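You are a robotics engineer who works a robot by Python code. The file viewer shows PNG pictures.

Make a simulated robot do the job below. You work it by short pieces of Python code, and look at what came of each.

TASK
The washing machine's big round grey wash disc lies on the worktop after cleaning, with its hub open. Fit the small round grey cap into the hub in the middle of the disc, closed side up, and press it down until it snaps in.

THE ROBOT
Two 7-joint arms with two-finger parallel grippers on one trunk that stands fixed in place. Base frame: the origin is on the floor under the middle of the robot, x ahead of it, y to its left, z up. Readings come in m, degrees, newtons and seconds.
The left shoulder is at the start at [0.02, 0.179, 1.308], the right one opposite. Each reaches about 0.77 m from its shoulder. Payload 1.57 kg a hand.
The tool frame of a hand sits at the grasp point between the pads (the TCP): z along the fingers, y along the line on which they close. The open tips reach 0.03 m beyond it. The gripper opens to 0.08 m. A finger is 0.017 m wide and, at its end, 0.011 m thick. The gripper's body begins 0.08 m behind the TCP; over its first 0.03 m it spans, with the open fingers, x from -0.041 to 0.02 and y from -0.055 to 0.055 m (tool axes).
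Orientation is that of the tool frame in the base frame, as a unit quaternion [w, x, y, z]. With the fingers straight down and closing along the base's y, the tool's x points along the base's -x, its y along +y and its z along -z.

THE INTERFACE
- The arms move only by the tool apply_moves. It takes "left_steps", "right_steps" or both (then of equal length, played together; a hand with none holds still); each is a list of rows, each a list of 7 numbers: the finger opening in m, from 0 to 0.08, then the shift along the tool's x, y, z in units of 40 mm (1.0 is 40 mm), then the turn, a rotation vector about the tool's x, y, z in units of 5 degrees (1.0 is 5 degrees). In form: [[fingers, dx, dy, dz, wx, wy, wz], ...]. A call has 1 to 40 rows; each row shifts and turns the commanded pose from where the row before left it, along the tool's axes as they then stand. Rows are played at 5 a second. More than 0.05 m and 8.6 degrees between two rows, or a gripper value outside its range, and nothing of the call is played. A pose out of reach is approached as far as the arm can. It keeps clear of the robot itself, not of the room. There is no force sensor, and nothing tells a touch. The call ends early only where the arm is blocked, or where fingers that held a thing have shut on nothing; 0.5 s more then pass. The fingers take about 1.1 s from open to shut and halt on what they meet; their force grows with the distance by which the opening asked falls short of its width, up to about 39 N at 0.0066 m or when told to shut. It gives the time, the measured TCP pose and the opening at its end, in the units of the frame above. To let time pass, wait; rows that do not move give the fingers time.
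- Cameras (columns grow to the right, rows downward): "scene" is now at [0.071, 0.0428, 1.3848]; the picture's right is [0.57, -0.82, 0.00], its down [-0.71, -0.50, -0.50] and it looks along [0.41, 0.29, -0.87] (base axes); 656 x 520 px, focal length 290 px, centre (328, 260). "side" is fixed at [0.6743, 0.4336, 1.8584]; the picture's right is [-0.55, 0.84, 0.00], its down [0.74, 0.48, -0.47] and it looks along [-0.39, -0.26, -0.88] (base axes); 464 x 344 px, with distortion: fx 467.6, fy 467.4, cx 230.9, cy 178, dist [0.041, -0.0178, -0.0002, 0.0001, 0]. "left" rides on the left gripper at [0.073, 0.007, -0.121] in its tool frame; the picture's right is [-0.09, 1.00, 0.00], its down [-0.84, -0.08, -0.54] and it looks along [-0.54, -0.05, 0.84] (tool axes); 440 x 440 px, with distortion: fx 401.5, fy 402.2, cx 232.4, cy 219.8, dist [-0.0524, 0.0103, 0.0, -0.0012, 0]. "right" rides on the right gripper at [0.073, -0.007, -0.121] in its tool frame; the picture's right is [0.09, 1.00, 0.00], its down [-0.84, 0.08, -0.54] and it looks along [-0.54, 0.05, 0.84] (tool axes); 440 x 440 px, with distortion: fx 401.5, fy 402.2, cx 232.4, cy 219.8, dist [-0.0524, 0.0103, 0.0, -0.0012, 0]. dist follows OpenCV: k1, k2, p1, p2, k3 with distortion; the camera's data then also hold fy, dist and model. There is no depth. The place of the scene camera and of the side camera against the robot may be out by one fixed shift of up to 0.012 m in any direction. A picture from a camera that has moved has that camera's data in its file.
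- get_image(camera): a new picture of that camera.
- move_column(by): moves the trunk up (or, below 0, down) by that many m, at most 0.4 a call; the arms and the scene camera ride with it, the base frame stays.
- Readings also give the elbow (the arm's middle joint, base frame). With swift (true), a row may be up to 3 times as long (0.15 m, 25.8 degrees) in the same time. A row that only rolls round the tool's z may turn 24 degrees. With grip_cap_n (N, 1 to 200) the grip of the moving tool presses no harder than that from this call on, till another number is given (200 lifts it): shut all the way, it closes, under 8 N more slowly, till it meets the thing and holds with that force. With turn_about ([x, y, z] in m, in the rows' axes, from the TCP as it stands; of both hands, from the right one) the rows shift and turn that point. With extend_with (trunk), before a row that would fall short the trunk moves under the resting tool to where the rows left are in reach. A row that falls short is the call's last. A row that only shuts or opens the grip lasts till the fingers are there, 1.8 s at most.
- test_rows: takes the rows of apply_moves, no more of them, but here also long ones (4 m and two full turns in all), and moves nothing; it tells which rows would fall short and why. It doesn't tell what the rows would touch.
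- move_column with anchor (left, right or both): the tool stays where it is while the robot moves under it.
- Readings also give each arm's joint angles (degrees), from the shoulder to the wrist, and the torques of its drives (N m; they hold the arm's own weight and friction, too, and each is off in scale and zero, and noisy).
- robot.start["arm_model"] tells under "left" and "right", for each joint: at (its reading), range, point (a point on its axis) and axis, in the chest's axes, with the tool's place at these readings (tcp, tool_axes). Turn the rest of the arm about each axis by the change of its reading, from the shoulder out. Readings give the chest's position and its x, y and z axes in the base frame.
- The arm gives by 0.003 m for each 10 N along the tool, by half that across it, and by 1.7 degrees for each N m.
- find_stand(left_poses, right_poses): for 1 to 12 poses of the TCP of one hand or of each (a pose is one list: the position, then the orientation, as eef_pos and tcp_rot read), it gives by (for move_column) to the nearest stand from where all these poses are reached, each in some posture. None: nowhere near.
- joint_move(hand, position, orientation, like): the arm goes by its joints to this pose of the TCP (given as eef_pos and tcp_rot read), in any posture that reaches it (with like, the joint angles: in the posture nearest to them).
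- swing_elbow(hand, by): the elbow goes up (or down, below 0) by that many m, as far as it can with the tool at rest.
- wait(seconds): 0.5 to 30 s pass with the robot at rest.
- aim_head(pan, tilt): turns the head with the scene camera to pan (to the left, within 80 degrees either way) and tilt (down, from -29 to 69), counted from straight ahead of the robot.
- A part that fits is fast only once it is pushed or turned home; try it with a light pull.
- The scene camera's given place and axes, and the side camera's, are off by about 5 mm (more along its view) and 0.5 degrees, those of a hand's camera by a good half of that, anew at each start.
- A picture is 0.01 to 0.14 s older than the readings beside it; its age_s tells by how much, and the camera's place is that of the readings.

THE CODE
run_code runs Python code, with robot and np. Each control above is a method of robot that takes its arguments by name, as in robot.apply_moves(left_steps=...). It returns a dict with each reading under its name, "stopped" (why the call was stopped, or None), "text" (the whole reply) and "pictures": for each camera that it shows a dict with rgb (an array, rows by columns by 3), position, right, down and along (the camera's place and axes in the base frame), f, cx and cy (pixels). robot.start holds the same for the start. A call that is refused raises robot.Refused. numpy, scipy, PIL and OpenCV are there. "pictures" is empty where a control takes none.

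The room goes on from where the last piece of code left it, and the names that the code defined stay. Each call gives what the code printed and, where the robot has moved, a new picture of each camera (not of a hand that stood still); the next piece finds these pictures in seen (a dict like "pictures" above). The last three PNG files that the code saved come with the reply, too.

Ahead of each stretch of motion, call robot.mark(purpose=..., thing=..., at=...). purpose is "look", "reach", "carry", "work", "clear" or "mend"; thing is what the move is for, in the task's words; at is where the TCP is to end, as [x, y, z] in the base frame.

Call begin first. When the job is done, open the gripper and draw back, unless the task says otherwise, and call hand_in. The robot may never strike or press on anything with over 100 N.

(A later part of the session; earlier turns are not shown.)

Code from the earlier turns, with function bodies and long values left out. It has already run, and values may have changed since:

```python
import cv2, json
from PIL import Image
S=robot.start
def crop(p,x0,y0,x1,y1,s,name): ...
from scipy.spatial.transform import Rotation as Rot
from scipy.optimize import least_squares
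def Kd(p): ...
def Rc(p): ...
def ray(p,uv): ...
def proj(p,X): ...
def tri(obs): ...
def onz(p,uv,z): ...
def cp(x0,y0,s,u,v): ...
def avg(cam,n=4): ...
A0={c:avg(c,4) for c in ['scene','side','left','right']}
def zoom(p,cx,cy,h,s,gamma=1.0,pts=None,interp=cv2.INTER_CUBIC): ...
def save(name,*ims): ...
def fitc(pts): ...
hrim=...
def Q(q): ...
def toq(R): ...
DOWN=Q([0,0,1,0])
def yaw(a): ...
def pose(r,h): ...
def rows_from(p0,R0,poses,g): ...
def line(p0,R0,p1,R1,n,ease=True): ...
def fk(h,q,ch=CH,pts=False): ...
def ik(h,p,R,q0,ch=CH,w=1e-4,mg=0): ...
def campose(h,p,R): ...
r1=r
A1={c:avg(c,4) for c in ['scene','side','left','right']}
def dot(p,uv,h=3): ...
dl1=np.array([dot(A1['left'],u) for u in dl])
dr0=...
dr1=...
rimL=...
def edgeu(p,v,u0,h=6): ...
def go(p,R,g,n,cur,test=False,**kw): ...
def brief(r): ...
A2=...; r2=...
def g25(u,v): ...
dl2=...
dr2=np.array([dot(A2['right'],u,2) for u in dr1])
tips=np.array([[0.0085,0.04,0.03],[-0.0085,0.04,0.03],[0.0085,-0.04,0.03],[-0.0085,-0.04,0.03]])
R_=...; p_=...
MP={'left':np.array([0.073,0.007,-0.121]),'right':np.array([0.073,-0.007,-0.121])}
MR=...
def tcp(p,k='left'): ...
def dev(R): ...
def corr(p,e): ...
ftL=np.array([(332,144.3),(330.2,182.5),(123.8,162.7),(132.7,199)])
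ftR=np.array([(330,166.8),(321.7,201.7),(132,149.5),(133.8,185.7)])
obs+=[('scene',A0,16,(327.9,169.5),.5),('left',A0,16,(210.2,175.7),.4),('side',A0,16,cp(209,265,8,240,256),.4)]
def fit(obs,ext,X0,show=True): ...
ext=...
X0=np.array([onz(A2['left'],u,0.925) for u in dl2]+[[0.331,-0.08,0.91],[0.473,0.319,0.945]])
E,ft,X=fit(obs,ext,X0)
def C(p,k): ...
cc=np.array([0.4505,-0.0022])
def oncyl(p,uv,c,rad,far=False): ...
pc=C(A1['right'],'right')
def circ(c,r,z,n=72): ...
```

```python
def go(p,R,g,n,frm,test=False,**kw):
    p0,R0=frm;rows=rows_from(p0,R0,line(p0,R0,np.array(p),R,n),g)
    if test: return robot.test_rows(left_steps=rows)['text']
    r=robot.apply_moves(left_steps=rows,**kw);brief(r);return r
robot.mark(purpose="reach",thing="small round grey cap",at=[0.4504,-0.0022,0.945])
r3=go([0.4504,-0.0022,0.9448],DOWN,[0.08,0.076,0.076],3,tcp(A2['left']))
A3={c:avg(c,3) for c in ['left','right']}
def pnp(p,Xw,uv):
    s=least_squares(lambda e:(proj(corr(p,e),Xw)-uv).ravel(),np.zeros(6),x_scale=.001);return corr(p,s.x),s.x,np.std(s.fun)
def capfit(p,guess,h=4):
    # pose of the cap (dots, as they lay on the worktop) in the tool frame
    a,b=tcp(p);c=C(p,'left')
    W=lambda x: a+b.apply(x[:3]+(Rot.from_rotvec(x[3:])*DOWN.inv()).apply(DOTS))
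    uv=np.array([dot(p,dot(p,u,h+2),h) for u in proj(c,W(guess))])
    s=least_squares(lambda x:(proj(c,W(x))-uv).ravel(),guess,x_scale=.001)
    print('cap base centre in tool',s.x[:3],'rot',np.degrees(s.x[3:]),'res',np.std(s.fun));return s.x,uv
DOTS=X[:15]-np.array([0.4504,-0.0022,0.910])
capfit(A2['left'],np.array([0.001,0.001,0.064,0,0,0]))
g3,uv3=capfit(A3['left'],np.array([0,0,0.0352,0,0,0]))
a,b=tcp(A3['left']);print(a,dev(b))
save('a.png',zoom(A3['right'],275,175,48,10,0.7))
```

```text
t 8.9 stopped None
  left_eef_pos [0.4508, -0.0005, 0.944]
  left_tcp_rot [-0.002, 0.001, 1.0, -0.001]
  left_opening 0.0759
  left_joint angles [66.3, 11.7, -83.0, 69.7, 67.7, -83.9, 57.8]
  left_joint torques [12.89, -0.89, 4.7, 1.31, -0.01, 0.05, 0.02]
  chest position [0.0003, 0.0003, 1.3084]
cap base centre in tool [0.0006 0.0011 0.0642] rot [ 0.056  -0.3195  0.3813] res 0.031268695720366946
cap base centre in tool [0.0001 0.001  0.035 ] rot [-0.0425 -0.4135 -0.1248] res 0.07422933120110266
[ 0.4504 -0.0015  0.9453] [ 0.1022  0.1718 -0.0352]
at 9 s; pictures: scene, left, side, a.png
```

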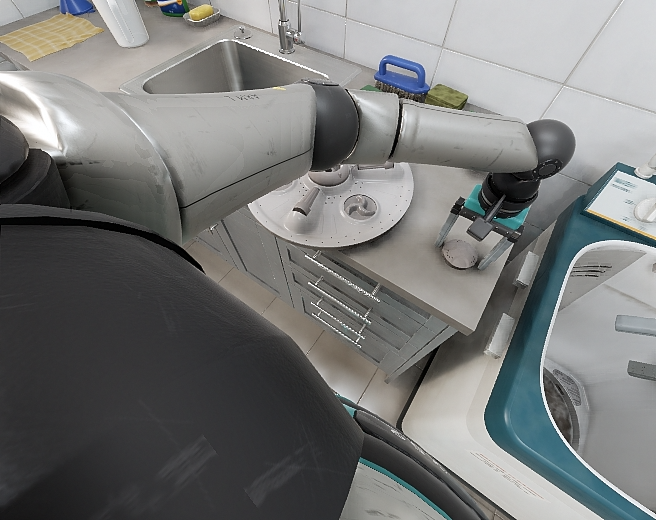

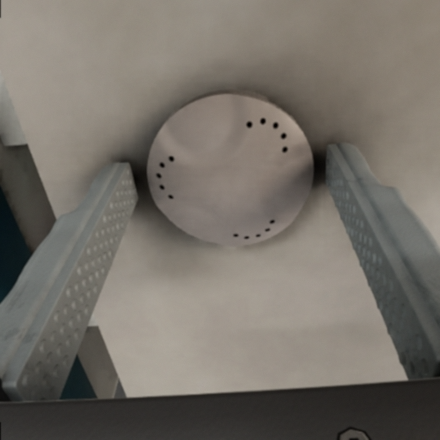

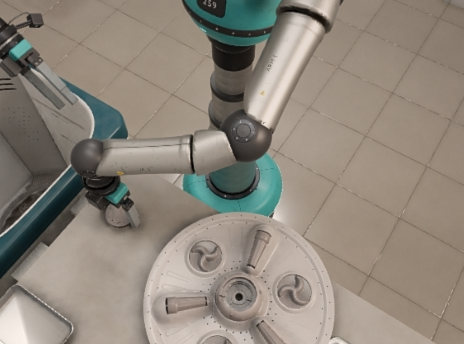

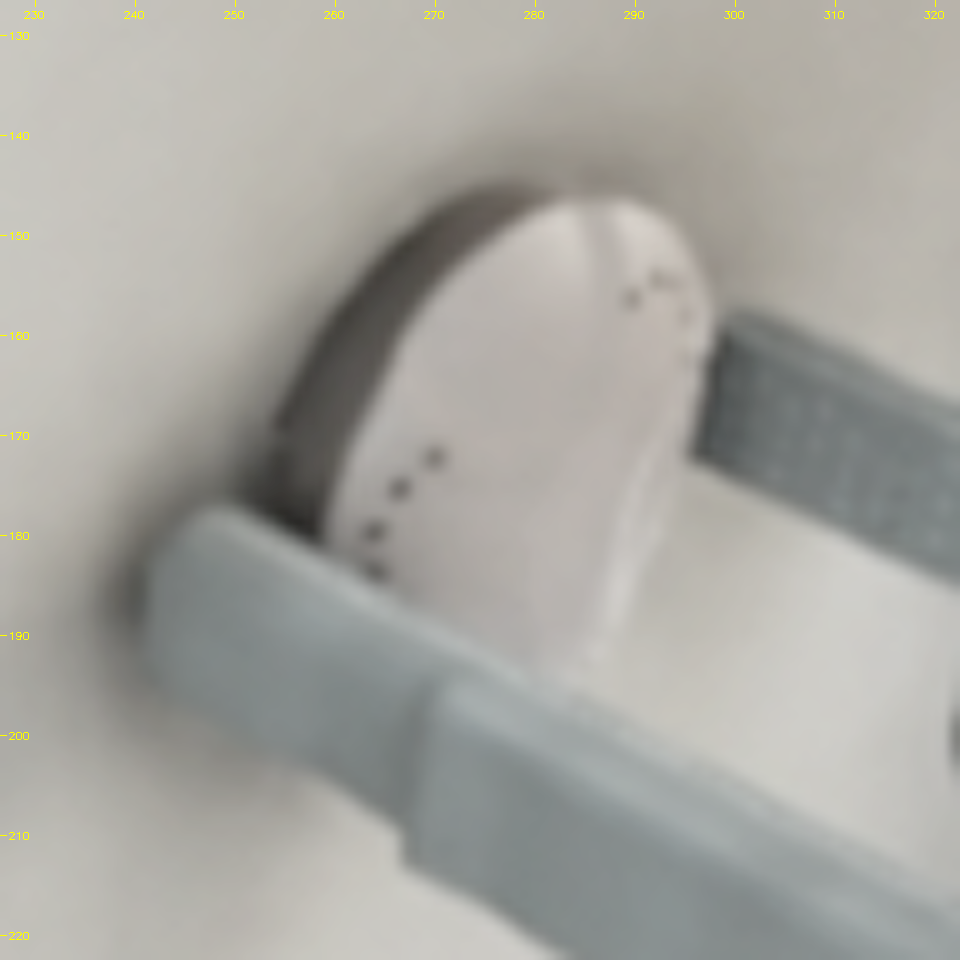

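```python
r4=robot.apply_moves(left_steps=[[0,0,0,0,0,0,0]],grip_cap_n=18);brief(r4)
A4={c:avg(c,3) for c in ['left','right']}
g4,uv4=capfit(A4['left'],g3)
save('a.png',zoom(A4['right'],275,175,48,10,0.7))
save('b.png',zoom(A0['left'],195,200,16,20,0.8),zoom(A0['side'],222,295,16,20,0.8))
```

```text
t 10.1 stopped None
  left_eef_pos [0.4507, -0.0006, 0.9438]
  left_tcp_rot [-0.002, 0.001, 1.0, -0.001]
  left_opening 0.0631
  left_joint angles [66.3, 11.7, -83.0, 69.7, 67.7, -83.9, 57.8]
  left_joint torques [13.11, -1.07, 4.65, 1.08, 0.1, 0.06, -0.03]
  chest position [0.0003, 0.0004, 1.3084]
cap base centre in tool [0.0002 0.0002 0.0346] rot [ 0.16   -0.325  -0.1227] res 0.12564580963375532
at 10 s; pictures: scene, left, side, a.png, b.png
```

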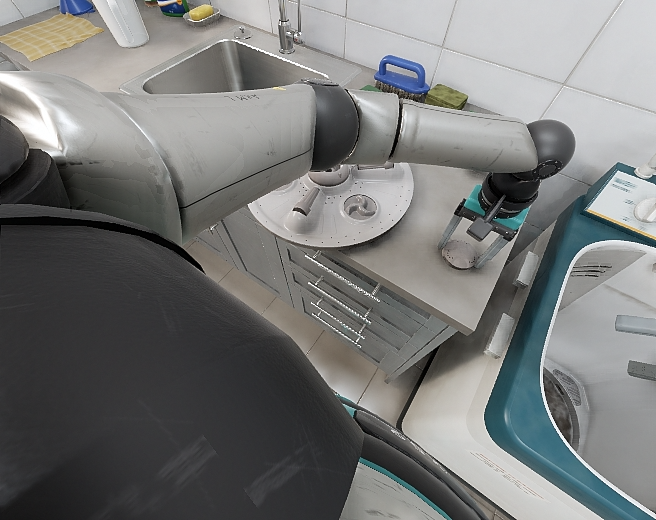

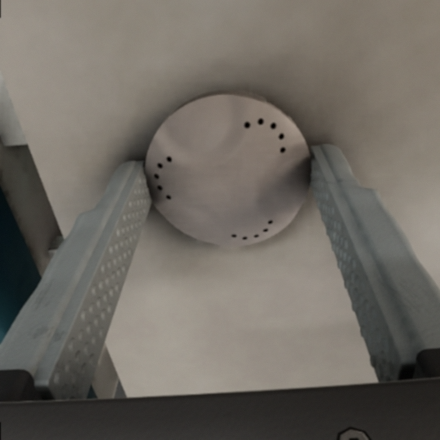

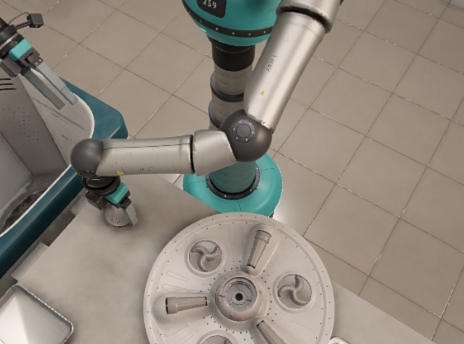

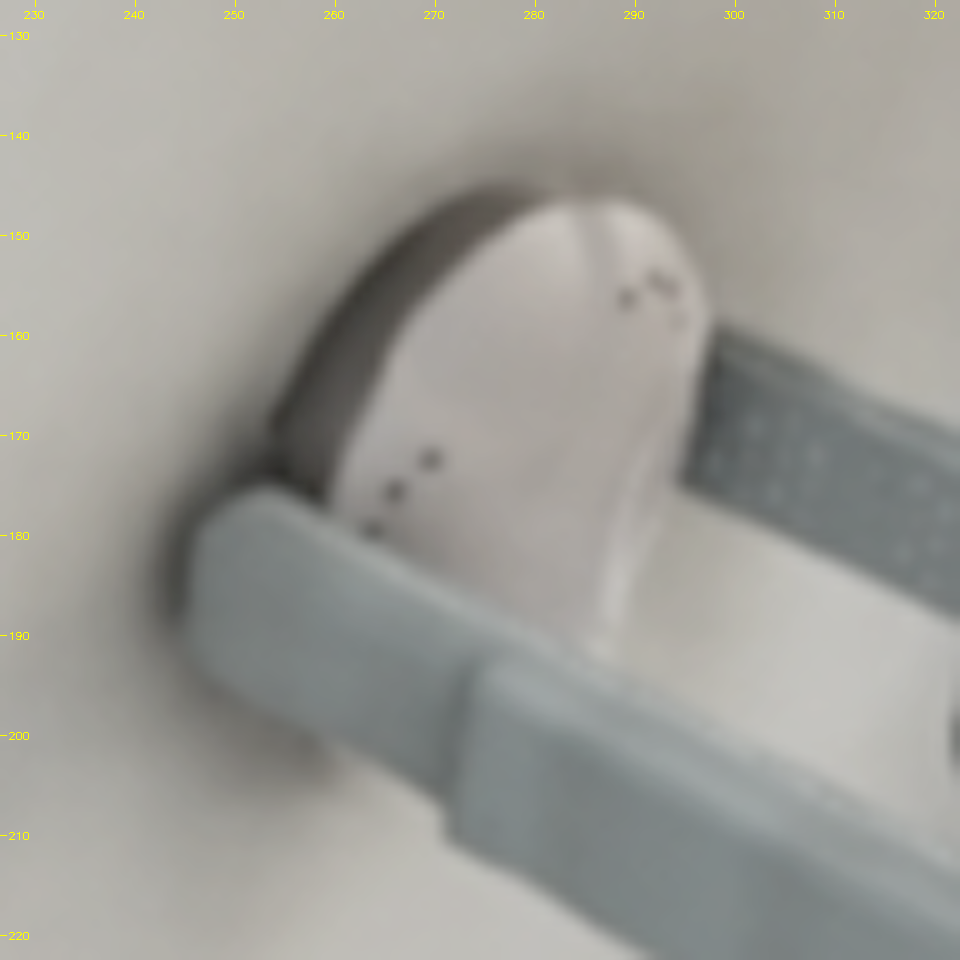

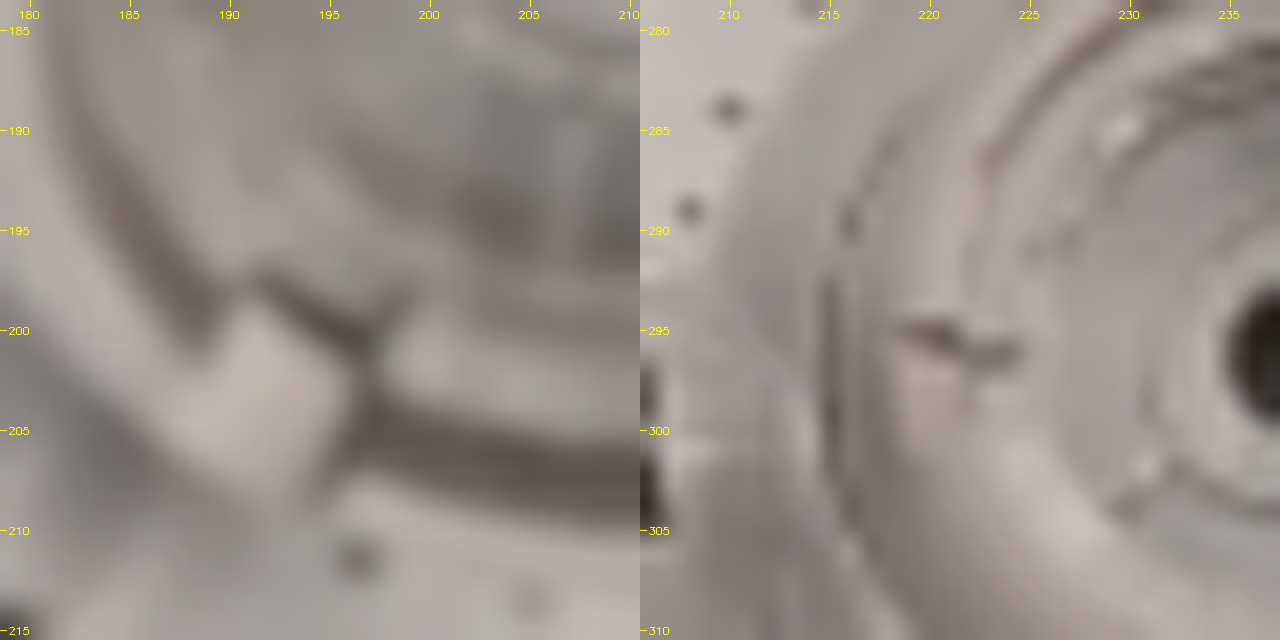

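```python
hc=np.array([0.4662,0.3133])
for u in [(188,202),(195.5,207)]:
    v=onz(C(A0['left'],'left'),u,0.966)[:2]-hc;print(np.degrees(np.arctan2(v[1],v[0])))
print([oncyl(pc,u,cc,0.032) for u in [(253.7,169),(250.5,179.5)]])
def bez(cps,R0,R1,n):
    out=[];w=(R1*R0.inv()).as_rotvec()
    for i in range(1,n+1):
        t=i/n;s=0.35*t+0.65*(1-np.cos(np.pi*t))/2;c=np.array(cps,float)
        while len(c)>1:c=c[:-1]*(1-s)+c[1:]*s
        out.append((c[0],Rot.from_rotvec(w*s)*R0))
    return out
a,b=tcp(A4['left']);tgt=[0.438,0.212,1.035]
path=bez([a,a+[0,0,0.075],[0.45,0.03,1.04],tgt],b,yaw(65),14)
rows=rows_from(a,b,path,0);print(np.abs(np.array(rows)).max(0))
t=robot.test_rows(left_steps=rows+rows_from(*path[-1],[(np.array([0.466,0.313,1.02]),yaw(65)),(np.array([0.466,0.313,0.98]),yaw(65))],0))['text'];print(t)
if 'every row' in t:
    robot.mark(purpose="carry",thing="small round grey cap to the hub of the wash disc",at=[0.466,0.313,0.998])
    r5=robot.apply_moves(left_steps=rows);brief(r5)
    A5={c:avg(c,4) for c in ['left','right','scene']}
    g5,uv5=capfit(A5['left'],g4)
    c5=C(A5['left'],'left');u=proj(c5,[*hc,0.966])[0];print(u,tcp(A5['left'])[0])
    save('a.png',zoom(c5,u[0],u[1]-10,85,7,1,[proj(c5,circ(hc,0.033,0.966))]))
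```

```text
-54.96001440872074
-36.58460778100889
[(-113, 0.9101), (-93, 0.9098)]
[0.     0.5624 0.5392 0.3194 0.0034 0.0017 1.2661]
every row is in reach
t 13.4 stopped None
  left_eef_pos [0.4378, 0.2129, 1.0353]
  left_tcp_rot [0.0, -0.537, 0.843, -0.001]
  left_opening 0.0631
  left_joint angles [66.8, 47.7, -68.9, 94.2, 74.8, -94.4, 108.1]
  left_joint torques [11.65, 1.76, 5.37, 0.98, 0.0, -0.05, 0.0]
  chest position [0.0001, -0.0008, 1.3078]
cap base centre in tool [0.0006 0.0004 0.0339] rot [-0.5515  1.6225 -0.0611] res 0.25206118193479365
[274.121  294.7756] [0.4383 0.2126 1.0358]
at 13 s; pictures: scene, left, side, a.png
```

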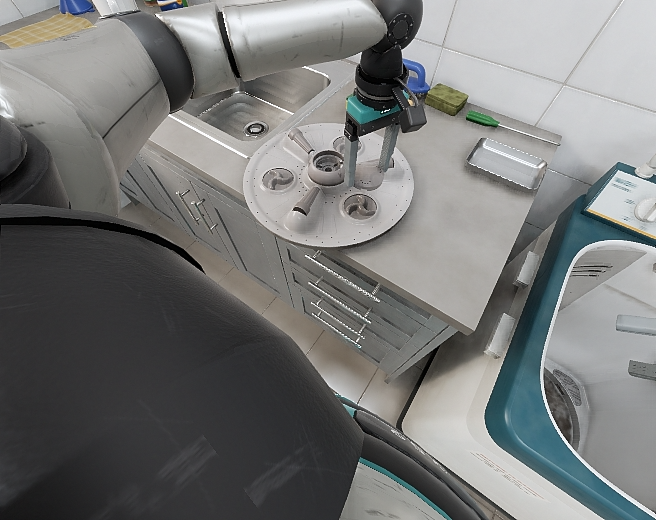

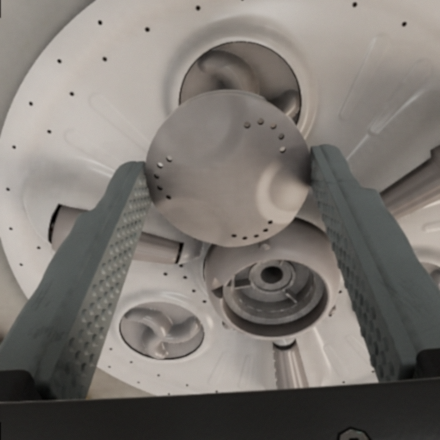

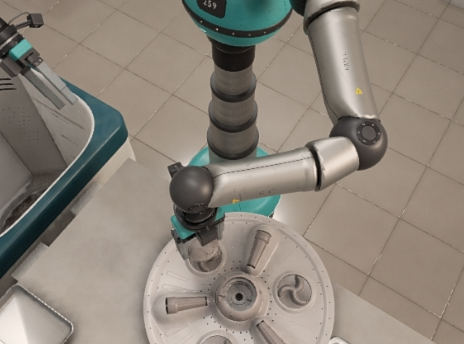

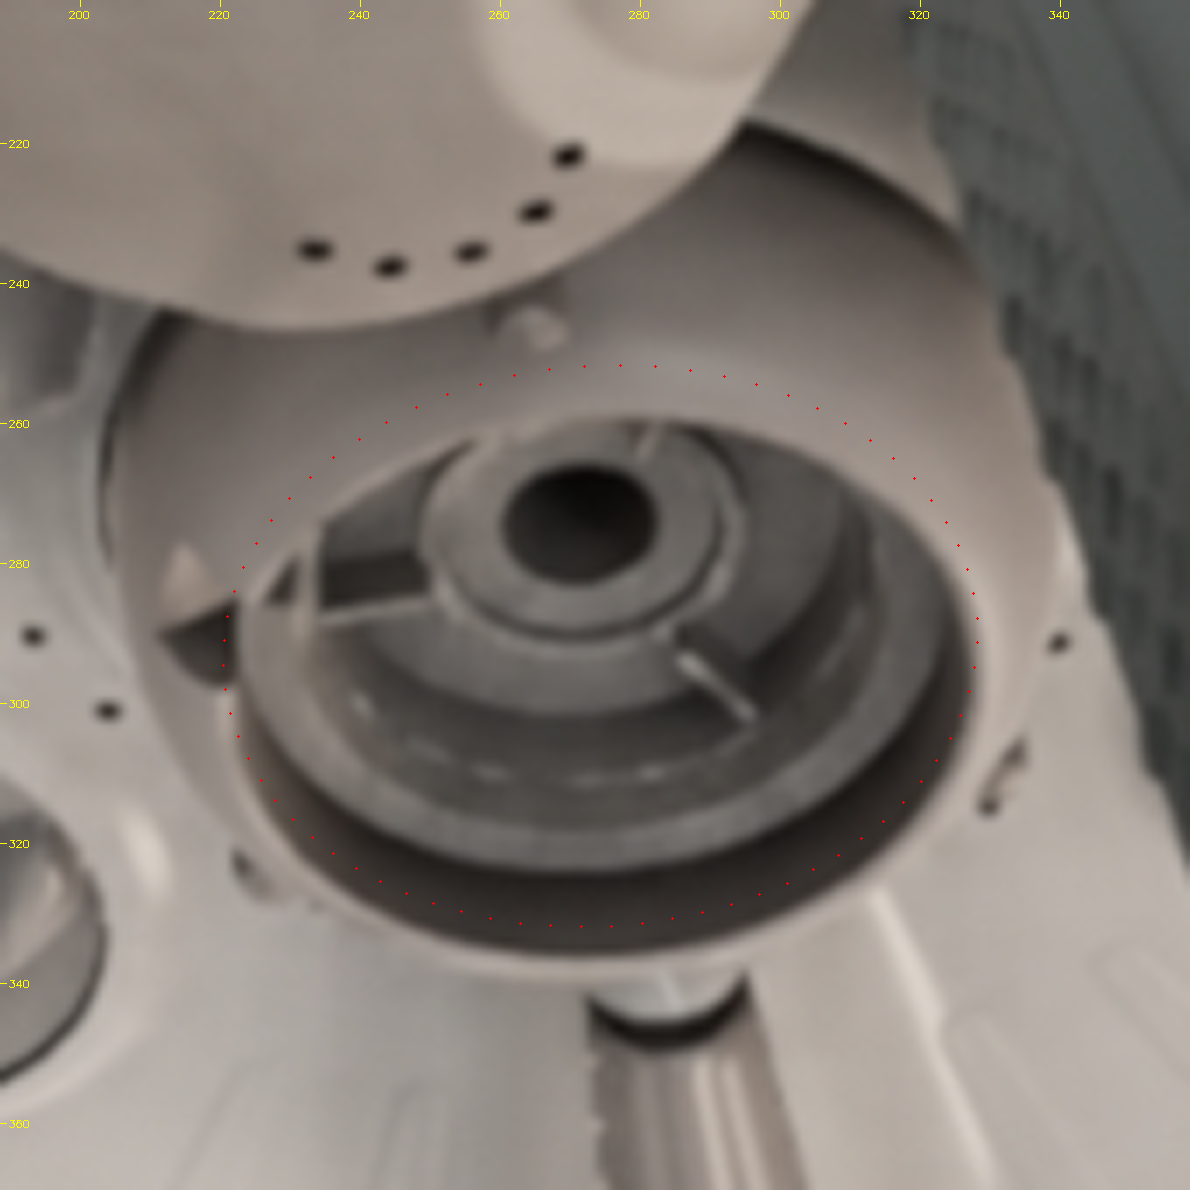

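```python
from scipy import ndimage as ni
def blobs(p,s=1.0,th=6):
    g=p['rgb'].astype(float).mean(2);gs=ni.gaussian_filter(g,s)
    hxx=ni.gaussian_filter(g,s,order=(0,2));hyy=ni.gaussian_filter(g,s,order=(2,0));hxy=ni.gaussian_filter(g,s,order=(1,1))
    l=((hxx+hyy)/2-np.sqrt(((hxx-hyy)/2)**2+hxy**2))*s*s
    m=(l==ni.maximum_filter(l,5))&(l>th);m[:6]=m[-6:]=0;m[:,:6]=m[:,-6:]=0
    return np.array([dot(p,(x,y),2) for y,x in zip(*np.nonzero(m))])
B0=blobs(A0['left'],1.0,2.0);B5=blobs(A5['left'],1.3,3.5)
def lab(p,B,name,s=3):
    im=cv2.resize(p['rgb'],None,fx=s,fy=s,interpolation=cv2.INTER_CUBIC)
    for i,u in enumerate(B): cv2.putText(im,str(i),(int(u[0]*s+6),int(u[1]*s)),0,0.4,(255,0,0),1)
    Image.fromarray(im).save(name)
c0=C(A0['left'],'left')
print('hole',tri([(c0,(210.2,175.7)),(c5,(271.3,274.4))]))
M=[]
for j,u5 in enumerate(B5):
    cand=[]
    for i,u0 in enumerate(B0):
        Xx,e=tri([(c0,u0),(c5,u5)])
        if e[0]<1.6 and 0.915<Xx[2]<0.955: cand.append((i,Xx.round(4).tolist(),float(e[0]),round(float(np.linalg.norm(Xx[:2]-[0.4642,0.3138])),4)))
    if cand: print(j,u5.round(),cand); M.append((j,cand))
lab(A5['left'],B5,'a.png');lab(A0['left'],B0,'b.png')
print((uv5-uv4).round(1).tolist())
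```

```text
hole (array([0.4655, 0.3132, 0.9457]), [np.float64(1.3), np.float64(1.3)])
10 [282. 107.] [(105, [0.4119, 0.2189, 0.9443], 0.4, 0.1083), (110, [0.4123, 0.2182, 0.9476], 1.0, 0.1088)]
20 [311. 150.] [(89, [0.4096, 0.2601, 0.9179], 0.6, 0.0766)]
22 [283. 152.] [(115, [0.4236, 0.2426, 0.9418], 1.4, 0.082)]
24 [143. 165.] [(192, [0.491, 0.2076, 0.9501], 0.7, 0.1096)]
27 [309. 180.] [(102, [0.4175, 0.2688, 0.9355], 0.2, 0.0648)]
29 [  8. 189.] [(247, [0.5777, 0.1817, 0.9363], 1.1, 0.1742)]
34 [ 54. 217.] [(241, [0.5816, 0.2159, 0.9178], 1.0, 0.1529)]
41 [ 10. 228.] [(255, [0.5994, 0.2034, 0.9353], 1.0, 0.1745)]
42 [ 51. 229.] [(248, [0.5692, 0.214, 0.9467], 0.8, 0.1448)]
44 [265. 230.] [(134, [0.4607, 0.2959, 0.9213], 0.3, 0.0183), (135, [0.459, 0.2916, 0.9284], 0.5, 0.0228), (138, [0.4621, 0.2975, 0.9195], 1.3, 0.0164)]
46 [234. 235.] [(159, [0.4776, 0.2834, 0.9304], 0.6, 0.0332)]
47 [256. 236.] [(146, [0.462, 0.2839, 0.9419], 0.1, 0.03)]
49 [244. 238.] [(159, [0.4717, 0.2846, 0.9381], 1.3, 0.0301)]
52 [266. 241.] [(138, [0.461, 0.2992, 0.9282], 1.3, 0.015), (146, [0.4568, 0.2854, 0.9507], 0.8, 0.0293)]
54 [199. 243.] [(180, [0.5067, 0.2839, 0.919], 0.4, 0.052), (182, [0.5019, 0.2787, 0.9277], 0.4, 0.0515)]
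55 [181. 245.] [(197, [0.5016, 0.2608, 0.952], 0.3, 0.0648), (198, [0.5129, 0.273, 0.9293], 0.7, 0.0635)]
56 [259. 244.] [(146, [0.4598, 0.2854, 0.9492], 1.2, 0.0288)]
59 [ 38. 247.] [(252, [0.5984, 0.2255, 0.9306], 1.2, 0.1606)]
61 [334. 247.] [(103, [0.4223, 0.3158, 0.9425], 0.9, 0.042), (104, [0.4238, 0.3201, 0.9376], 0.1, 0.0409)]
64 [197. 252.] [(185, [0.5093, 0.2875, 0.9225], 1.1, 0.0522)]
66 [178. 257.] [(203, [0.5259, 0.2857, 0.921], 0.1, 0.0678), (209, [0.509, 0.2676, 0.9528], 0.4, 0.0643)]
69 [289. 262.] [(138, [0.4489, 0.303, 0.9545], 1.1, 0.0187)]
70 [177. 261.] [(203, [0.5258, 0.2861, 0.9233], 1.2, 0.0675), (209, [0.5089, 0.268, 0.9547], 0.5, 0.064)]
71 [ 21. 264.] [(263, [0.6164, 0.2286, 0.9347], 1.0, 0.1744)]
74 [181. 265.] [(203, [0.522, 0.2872, 0.9298], 1.2, 0.0636), (205, [0.5317, 0.296, 0.9164], 0.7, 0.0698)]
76 [267. 269.] [(141, [0.4755, 0.3309, 0.9155], 1.5, 0.0205), (144, [0.4741, 0.3277, 0.9198], 1.5, 0.0171), (147, [0.4692, 0.3159, 0.9354], 1.2, 0.0055), (152, [0.4661, 0.3092, 0.9441], 1.5, 0.0049), (156, [0.47, 0.3145, 0.9383], 0.5, 0.0059), (157, [0.4682, 0.3105, 0.9435], 0.3, 0.0051)]
77 [277. 269.] [(141, [0.47, 0.331, 0.9216], 0.9, 0.0182), (142, [0.4618, 0.3131, 0.944], 0.5, 0.0026), (144, [0.4687, 0.3278, 0.9257], 0.9, 0.0148), (147, [0.4643, 0.3163, 0.9408], 1.0, 0.0025), (152, [0.4614, 0.3096, 0.9491], 0.6, 0.005)]
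79 [264. 271.] [(156, [0.4715, 0.3147, 0.9382], 0.8, 0.0074), (157, [0.4696, 0.3106, 0.9434], 0.9, 0.0063)]
81 [165. 274.] [(216, [0.5364, 0.2883, 0.929], 1.2, 0.0766)]
83 [237. 277.] [(173, [0.5011, 0.3269, 0.9153], 0.1, 0.0391), (178, [0.4867, 0.3024, 0.9485], 0.0, 0.0252), (179, [0.4917, 0.3092, 0.9401], 1.3, 0.0279), (183, [0.4881, 0.3028, 0.9491], 1.5, 0.0263)]
84 [263. 275.] [(150, [0.4809, 0.3334, 0.9165], 1.1, 0.0258)]
86 [185. 277.] [(205, [0.5261, 0.2978, 0.9292], 1.0, 0.0639), (214, [0.5129, 0.2815, 0.955], 0.5, 0.0585)]
87 [279. 276.] [(141, [0.4684, 0.3317, 0.9278], 0.4, 0.0184), (144, [0.4673, 0.3285, 0.9318], 0.4, 0.015), (147, [0.4629, 0.317, 0.9462], 0.2, 0.0035), (152, [0.4601, 0.3104, 0.9543], 0.5, 0.0053), (156, [0.4638, 0.3156, 0.949], 1.5, 0.0019), (157, [0.4621, 0.3117, 0.9538], 1.3, 0.003)]
88 [245. 280.] [(169, [0.4807, 0.3044, 0.9522], 0.7, 0.0189), (178, [0.4817, 0.3033, 0.9549], 1.3, 0.0204)]
90 [237. 282.] [(173, [0.4999, 0.3274, 0.92], 1.1, 0.0382), (178, [0.4858, 0.303, 0.9523], 1.0, 0.0241), (179, [0.4908, 0.3098, 0.944], 0.3, 0.0269), (183, [0.4873, 0.3033, 0.9527], 0.5, 0.0253)]
91 [266. 279.] [(150, [0.4786, 0.3338, 0.9221], 1.4, 0.0247)]
92 [247. 282.] [(169, [0.4798, 0.3047, 0.954], 0.7, 0.018)]
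96 [237. 284.] [(178, [0.4858, 0.3032, 0.9533], 1.5, 0.024), (179, [0.4908, 0.31, 0.9451], 0.2, 0.0268), (183, [0.4872, 0.3035, 0.9537], 0.1, 0.0252)]
99 [220. 289.] [(189, [0.516, 0.3275, 0.9196], 0.2, 0.0536)]
100 [193. 290.] [(206, [0.5285, 0.3127, 0.9275], 1.3, 0.0643), (207, [0.5308, 0.3156, 0.9233], 1.4, 0.0666)]
101 [240. 292.] [(179, [0.4877, 0.3109, 0.9526], 1.1, 0.0237)]
102 [287. 291.] [(150, [0.4659, 0.3349, 0.9428], 1.0, 0.0212)]
103 [216. 290.] [(189, [0.5182, 0.3274, 0.9189], 1.3, 0.0557), (196, [0.5152, 0.3213, 0.9279], 0.2, 0.0516)]
104 [340. 291.] [(106, [0.4352, 0.3684, 0.9261], 1.5, 0.0619)]
106 [220. 294.] [(189, [0.5146, 0.3279, 0.9245], 1.0, 0.0524), (196, [0.5118, 0.3218, 0.9333], 0.5, 0.0483)]
108 [288. 300.] [(150, [0.4648, 0.3357, 0.9498], 1.1, 0.0219)]
109 [204. 301.] [(204, [0.5269, 0.3252, 0.9281], 1.4, 0.0637), (206, [0.5192, 0.3144, 0.9422], 1.0, 0.055), (207, [0.5213, 0.3173, 0.9385], 1.1, 0.0572)]
112 [333. 308.] [(118, [0.4446, 0.3737, 0.9339], 1.0, 0.063)]
116 [126. 314.] [(249, [0.5905, 0.3081, 0.9284], 1.4, 0.1264)]
117 [330. 315.] [(119, [0.4513, 0.388, 0.9252], 1.3, 0.0753), (126, [0.4506, 0.3752, 0.9388], 1.2, 0.0629)]
119 [192. 318.] [(219, [0.5441, 0.3346, 0.9295], 1.4, 0.0826)]
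120 [196. 319.] [(217, [0.5441, 0.3393, 0.9271], 0.9, 0.0838), (219, [0.541, 0.3349, 0.9326], 0.5, 0.0796)]
121 [ 89. 323.] [(260, [0.6272, 0.3045, 0.9234], 0.6, 0.1632)]
124 [148. 329.] [(237, [0.5768, 0.3238, 0.9347], 0.9, 0.1131), (238, [0.5814, 0.3279, 0.9296], 0.6, 0.118)]
125 [201. 328.] [(217, [0.5378, 0.3398, 0.9381], 1.5, 0.078), (219, [0.5349, 0.3356, 0.9432], 1.1, 0.074)]
128 [ 94. 336.] [(260, [0.6159, 0.3062, 0.9388], 0.6, 0.1519)]
130 [ 86. 343.] [(268, [0.6388, 0.317, 0.9299], 0.8, 0.1747)]
131 [165. 344.] [(236, [0.5742, 0.3433, 0.9355], 1.3, 0.1138), (238, [0.5636, 0.3299, 0.9517], 0.8, 0.1007)]
132 [293. 343.] [(161, [0.4801, 0.3758, 0.9501], 1.1, 0.064)]
135 [110. 349.] [(258, [0.6246, 0.3329, 0.9276], 1.2, 0.1616)]
136 [282. 348.] [(174, [0.4882, 0.3724, 0.9536], 0.9, 0.0634)]
138 [ 91. 356.] [(268, [0.6271, 0.3183, 0.9452], 0.3, 0.163)]
139 [147. 355.] [(250, [0.5996, 0.3514, 0.9309], 1.4, 0.1405)]
140 [167. 358.] [(245, [0.5871, 0.3598, 0.9348], 1.1, 0.1312)]
141 [131. 362.] [(256, [0.6208, 0.3552, 0.9268], 1.3, 0.162)]
144 [109. 366.] [(265, [0.6371, 0.3473, 0.9312], 1.2, 0.1761)]
145 [377. 370.] [(108, [0.4442, 0.4729, 0.9262], 1.3, 0.1603)]
146 [158. 375.] [(251, [0.6112, 0.3816, 0.9262], 1.3, 0.1619)]
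147 [343. 382.] [(139, [0.4718, 0.4578, 0.9371], 0.8, 0.1442)]
148 [138. 382.] [(261, [0.6285, 0.3766, 0.9308], 1.3, 0.1759)]
149 [187. 385.] [(243, [0.5975, 0.4062, 0.9257], 1.4, 0.1622)]
[[-0.3, 1.3], [-0.4, 1.4], [-0.3, 0.5], [0.1, 0.3], [-0.1, -0.1], [0.3, 1.6], [0.2, 1.7], [0.4, 1.9], [0.3, 1.3], [0.7, 2.0], [-0.2, 0.3], [0.0, 0.0], [-0.0, 0.0], [-0.0, -0.1], [-0.0, -0.1]]
at 13 s; pictures: a.png, b.png
```

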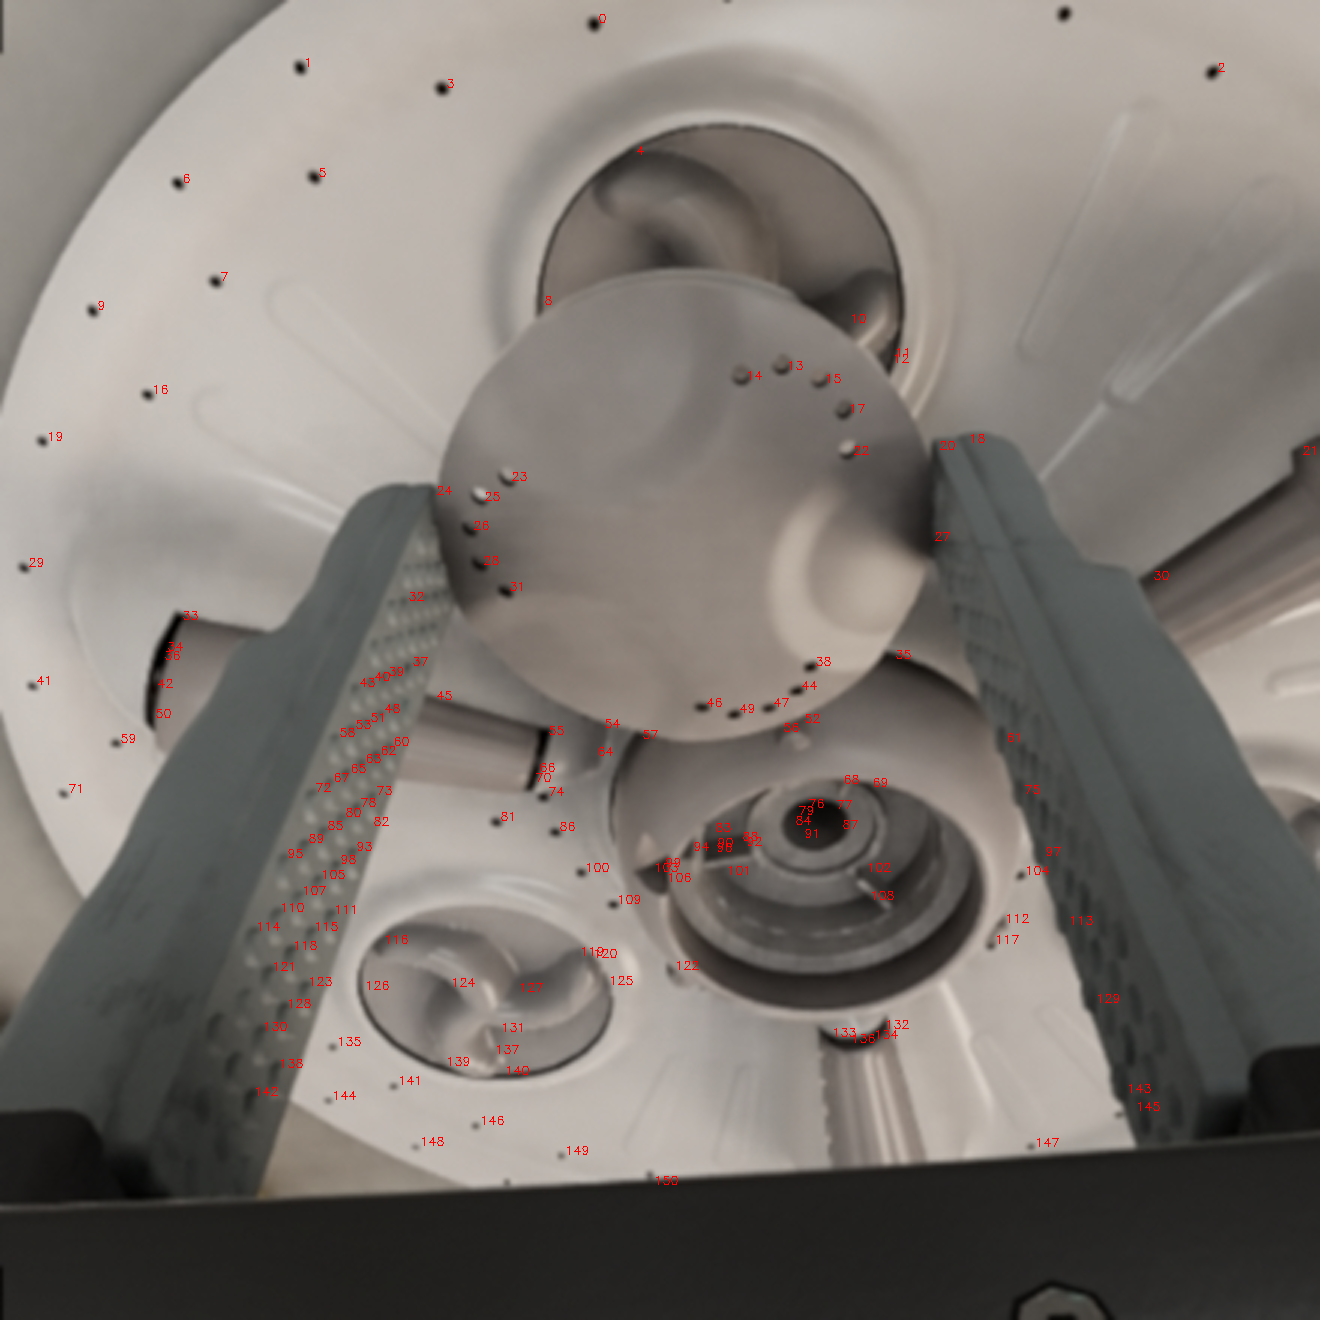

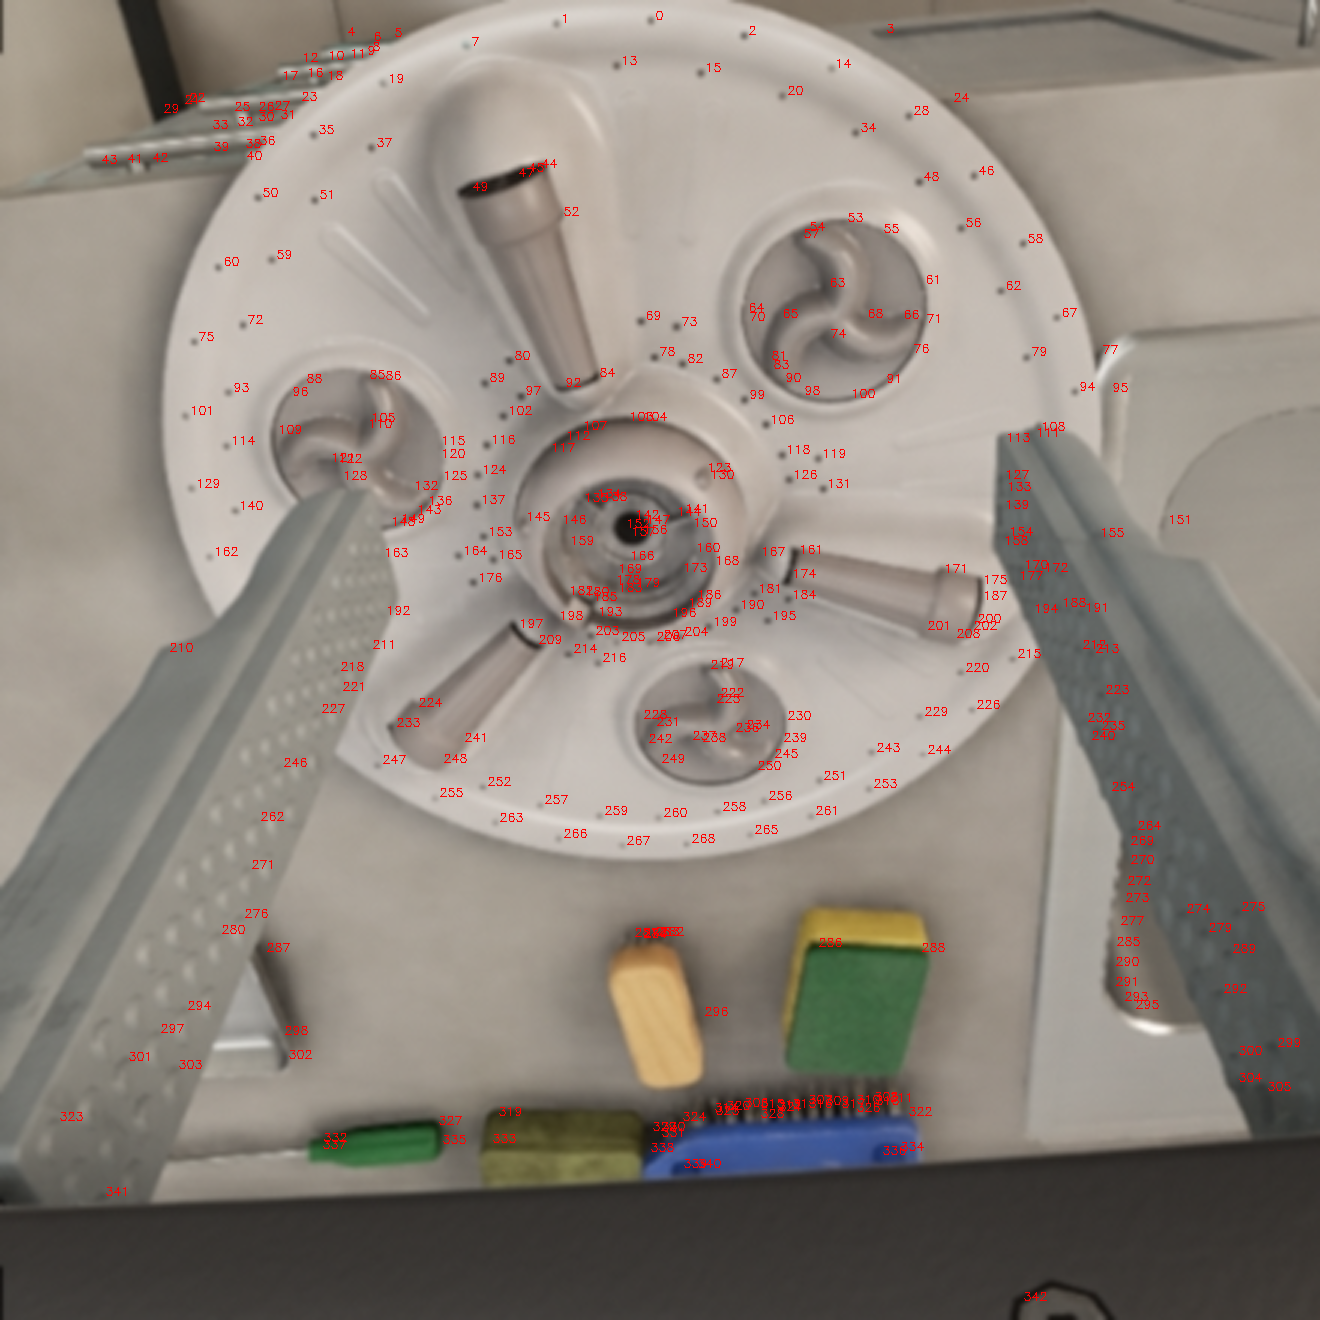

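```python
def polar(Xx,c=(0.4645,0.3138)):
    v=Xx[:2]-c;return round(float(np.degrees(np.arctan2(v[1],v[0]))),1),round(float(np.linalg.norm(v)),4)
o0=[1,0,2,14,28,46,58,67,94,215,226,244,253,261,265,268,267,266,263,255,247,162,129,101,75,60,50,35,19,7]
m0=[13,15,20,34,48,56,62,79,220,229,243,251,256,258,260,259,257,252,140,114,93,72,59,51,37]
i0=[78,82,87,99,106,118,126,181,190,199,203,165,153,137,124,116,102,97]
j0=[69,73,119,131,184,195,216,214,176,164,89,80]
for ids,z in [(o0,.934),(m0,.929),(i0,.929),(j0,.929)]: print([polar(onz(c0,B0[i],z)) for i in ids])
```

```text
[(-178.6, 0.1775), (171.5, 0.1775), (161.6, 0.1775), (151.7, 0.1771), (141.9, 0.1769), (131.9, 0.1768), (122.2, 0.1762), (112.1, 0.1755), (102.3, 0.1751), (62.2, 0.1726), (52.2, 0.1723), (41.8, 0.1719), (31.7, 0.1715), (21.5, 0.1716), (11.4, 0.172), (1.1, 0.1719), (-9.1, 0.1724), (-19.1, 0.1733), (-29.3, 0.1735), (-39.3, 0.1742), (-49.4, 0.1746), (-89.2, 0.1772), (-99.1, 0.1773), (-109.0, 0.1776), (-118.9, 0.1775), (-129.0, 0.1777), (-138.8, 0.1777), (-148.8, 0.1778), (-158.6, 0.1776), (-168.6, 0.1773)]
[(175.4, 0.1634), (165.5, 0.1632), (155.5, 0.1632), (145.7, 0.163), (135.8, 0.1627), (127.9, 0.1624), (118.0, 0.162), (108.2, 0.1615), (56.0, 0.1587), (45.8, 0.1588), (35.6, 0.1584), (25.4, 0.1582), (15.2, 0.1584), (7.0, 0.1587), (-3.1, 0.159), (-13.2, 0.1596), (-23.4, 0.1597), (-33.5, 0.1602), (-95.2, 0.1633), (-105.0, 0.1635), (-113.0, 0.1636), (-122.9, 0.1636), (-132.9, 0.1636), (-142.8, 0.1635), (-152.8, 0.1634)]
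[(167.0, 0.064), (157.3, 0.0638), (144.5, 0.0635), (132.4, 0.0634), (120.5, 0.063), (107.5, 0.0627), (97.5, 0.0625), (46.7, 0.0613), (36.6, 0.0611), (23.1, 0.0612), (-25.2, 0.0625), (-74.8, 0.0638), (-84.7, 0.0639), (-97.3, 0.0642), (-109.1, 0.0645), (-121.2, 0.0642), (-133.8, 0.0642), (-143.6, 0.0642)]
[(171.8, 0.0771), (162.0, 0.0768), (102.3, 0.0755), (92.4, 0.0753), (51.9, 0.0745), (41.6, 0.0743), (-19.8, 0.0749), (-30.0, 0.0749), (-69.7, 0.0766), (-79.8, 0.0768), (-138.7, 0.0772), (-148.7, 0.0771)]
at 13 s; pictures: none, as the robot has not moved
```

```python
ANG=[];RI=[]
for k in range(36): ANG.append(10*k);RI.append(0)
for s_ in (10,130,250):
    for ri,aa in [(1,[-44,-34,-24,-14,-4,4,14,24,34,44]),(2,[-35,-25,-12,0,12,25,35]),(3,[-40,-30,30,40])]:
        for a_ in aa: ANG.append(s_+a_);RI.append(ri)
ANG=np.radians(ANG);RI=np.array(RI)
def disc(d):
    r=d[6:10][RI];z=np.r_[0,d[10:13]][RI]
    return d[:3]+Rot.from_rotvec(d[3:6]).apply(np.c_[r*np.cos(ANG),r*np.sin(ANG),z])
d0=np.array([0.463,0.3128,0.932,0,0,np.radians(1.4),0.175,0.1612,0.0632,0.0762,-0.005,-0.005,-0.005])
def assoc(c,B,d,tols=(6,3,1.5)):
    W=disc(d)
    for tol in tols:
        U=proj(c,W);D=np.linalg.norm(U[:,None]-B[None],axis=2);j=D.argmin(1);ok=np.nonzero((D.min(1)<tol)&(((W-c['position'])@c['along'])/np.linalg.norm(W-c['position'],axis=1)>0.7))[0]
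        c_=c
        s=least_squares(lambda e:np.r_[(proj(corr(c_,e),W[ok])-B[j[ok]]).ravel(),e/0.01],np.zeros(6),x_scale=.001,loss='cauchy',f_scale=tol/3)
        c=corr(c_,s.x)
    res=np.linalg.norm(proj(c,W[ok])-B[j[ok]],axis=1);k=res<tols[-1]*0.7
    print('assoc',k.sum(),res[k].mean().round(2));return ok[k],B[j[ok]][k]
V={}
def view(name,k,A,sp=0.001,sr=0.0025): V[name]=dict(k=k,p=A[k],sp=sp,sr=sr);return V[name]
view('l0','left',A0,0.0015,0.004)['disc']=assoc(c0,B0[o0+m0+i0+j0],d0)
view('l5','left',A5)['disc']=assoc(c5,B5[[0,1,2,3,5,6,7,9,16,19,29,41,59,71,74,81,86,100,109,104,135,141,144,146,148,149]],d0,(14,5,2))
view('r0','right',A0)['disc']=assoc(C(A0['right'],'right'),blobs(A0['right'],1,2.5),d0)
view('s0','scene',A0,0.0005,0.001)['disc']=assoc(C(A0['scene'],'scene'),blobs(A0['scene'],0.8,6),d0,(3,2,1.3))
view('d0','side',A0,0.0001,0.0001)['disc']=assoc(C(A0['side'],'side'),blobs(A0['side'],0.9,2),d0,(3,2,1.3))
view('l1','left',A1)['pts']=(np.arange(15),dl1);view('l2','left',A2)['pts']=(np.arange(15),dl2);view('l3','left',A3)['pts']=(np.arange(15),uv3)
V['r0']['pts']=(np.arange(15),dr0);view('r1','right',A1)['pts']=(np.r_[np.arange(6),15],np.vstack([dr1,[(225.3,54.5)]]))
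V['r1']['disc']=assoc(C(A1['right'],'right'),blobs(A1['right'],1,1.5),d0,(4,2,1.3))
so=[(i,u) for k,A,i,u,s in obs if k=='scene' and i<16];V['s0']['pts']=(np.array([i for i,u in so]),np.array([u for i,u in so]))
V['d0']['pts']=(np.array([15]),np.array([(128.2,156.8)]))
ext2=[('r1','l2',0,(319.2,168.25),.6),('r1','l2',1,(316.2,181.65),.6),('r1','l1',0,(396,196.8),.6),('r1','l1',1,(391.2,211.5),.6),('s0','l1',0,(460.2,208.8),.7),('s0','l1',2,(511,233.3),.7)]
cams=['left','right','scene','side']
def BA():
    names=list(V)
    def un(x):
        E={k:x[6*i:6*i+6] for i,k in enumerate(cams)};N={n:x[89+6*i:95+6*i] for i,n in enumerate(names)}
        return E,x[24:28],x[28:41],x[41:89].reshape(-1,3),N
    def f(x):
        E,ft,d,Xp,N=un(x);W=disc(d);res=[]
        T=np.array([[ft[0]+ft[3],ft[1],ft[2]],[-ft[0]+ft[3],ft[1],ft[2]],[ft[0]+ft[3],-ft[1],ft[2]],[-ft[0]+ft[3],-ft[1],ft[2]]])
        for k in cams: res.append(E[k]/(np.array([.003,.003,.005,.005,.005,.005]) if k in MP else np.array([.009,.009,.012,.009,.009,.009])))
        res.append((ft-[.0085,.04,.03,0])/[.0005,.0005,.0007,.0003]);res.append(d[3:5]/0.002)
        for k,u in (('left',ftL),('right',ftR)):
            a,b=tcp(A2[k],k);res.append(((proj(corr(A2[k],E[k]),a+b.apply(T))-u)/0.8).ravel())
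        Pn={n:corr(V[n]['p'],N[n]) for n in names};Cn={n:corr(Pn[n],E[V[n]['k']]) for n in names}
        for n,m,i,u,s in ext2:
            a,b=tcp(Pn[m]);res.append((proj(Cn[n],a+b.apply(T[i]))[0]-u)/s)
        for n in names:
            v=V[n];s=0.3 if v['k'] in MP else 0.5
            res+= [N[n][:3]/v['sp'],N[n][3:]/v['sr']]
            if 'disc' in v: res.append(((proj(Cn[n],W[v['disc'][0]])-v['disc'][1])/s).ravel())
            if 'pts' in v: res.append(((proj(Cn[n],Xp[v['pts'][0]])-v['pts'][1])/s).ravel())
        return np.concatenate(res)
    x0=np.r_[np.concatenate([E[k] for k in cams]),ft,d0,X[:16].ravel(),np.zeros(6*len(names))]
    s=least_squares(f,x0,x_scale=.001,loss='soft_l1',f_scale=2,max_nfev=15)
    o=un(s.x);print('rms',np.sqrt(np.mean(s.fun**2)));print(o[0],o[1],'\ndisc',o[2],'\ncap',o[3][:15].mean(0),'corner',o[3][15]);print(o[4])
    return o
E2,ft2,d2,X2,N2=BA()
def CV(n): return corr(corr(V[n]['p'],N2[n]),E2[V[n]['k']])
rim5=[(223,300),(226,311),(236,324),(250,333),(270,336.3),(290,333.5),(308,325),(321,313),(327.5,297),(324,282),(314,271),(298,262),(280,259),(260,261.5),(243,268.5),(231,278)]
for z in [0.966,0.968,0.97,0.972]:
    print(z,fitc([onz(CV('l5'),u,z) for u in rim5]),fitc([onz(CV('l0'),u,z) for u in hrim['left']]))
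```

```text
assoc 85 0.4
assoc 25 0.4
code11:9: RuntimeWarning: invalid value encountered in scalar divide
  uv=((d*xx).sum()/d.sum(),(d*yy).sum()/d.sum())
Traceback (most recent call last):
  File "code22", line 25, in <module>
    view('r0','right',A0)['disc']=assoc(C(A0['right'],'right'),blobs(A0['right'],1,2.5),d0)
                                  ~~~~~^^^^^^^^^^^^^^^^^^^^^^^^^^^^^^^^^^^^^^^^^^^^^^^^^^^^
  File "code22", line 17, in assoc
    s=least_squares(lambda e:np.r_[(proj(corr(c_,e),W[ok])-B[j[ok]]).ravel(),e/0.01],np.zeros(6),x_scale=.001,loss='cauchy',f_scale=tol/3)
  File "code22", line 17, in <lambda>
    s=least_squares(lambda e:np.r_[(proj(corr(c_,e),W[ok])-B[j[ok]]).ravel(),e/0.01],np.zeros(6),x_scale=.001,loss='cauchy',f_scale=tol/3)
                                    ~~~~^^^^^^^^^^^^^^^^^^
  File "code2", line 15, in proj
    return cv2.projectPoints(Xc,np.zeros(3),np.zeros(3),K,d)[0][:,0]
           ~~~~~~~~~~~~~~~~~~~~~~~~~~~~~~~~~~~~~~~~~~~~~~~~~~~~^^^^^
TypeError: 'NoneType' object is not subscriptable
at 13 s; pictures: none, as the robot has not moved
```

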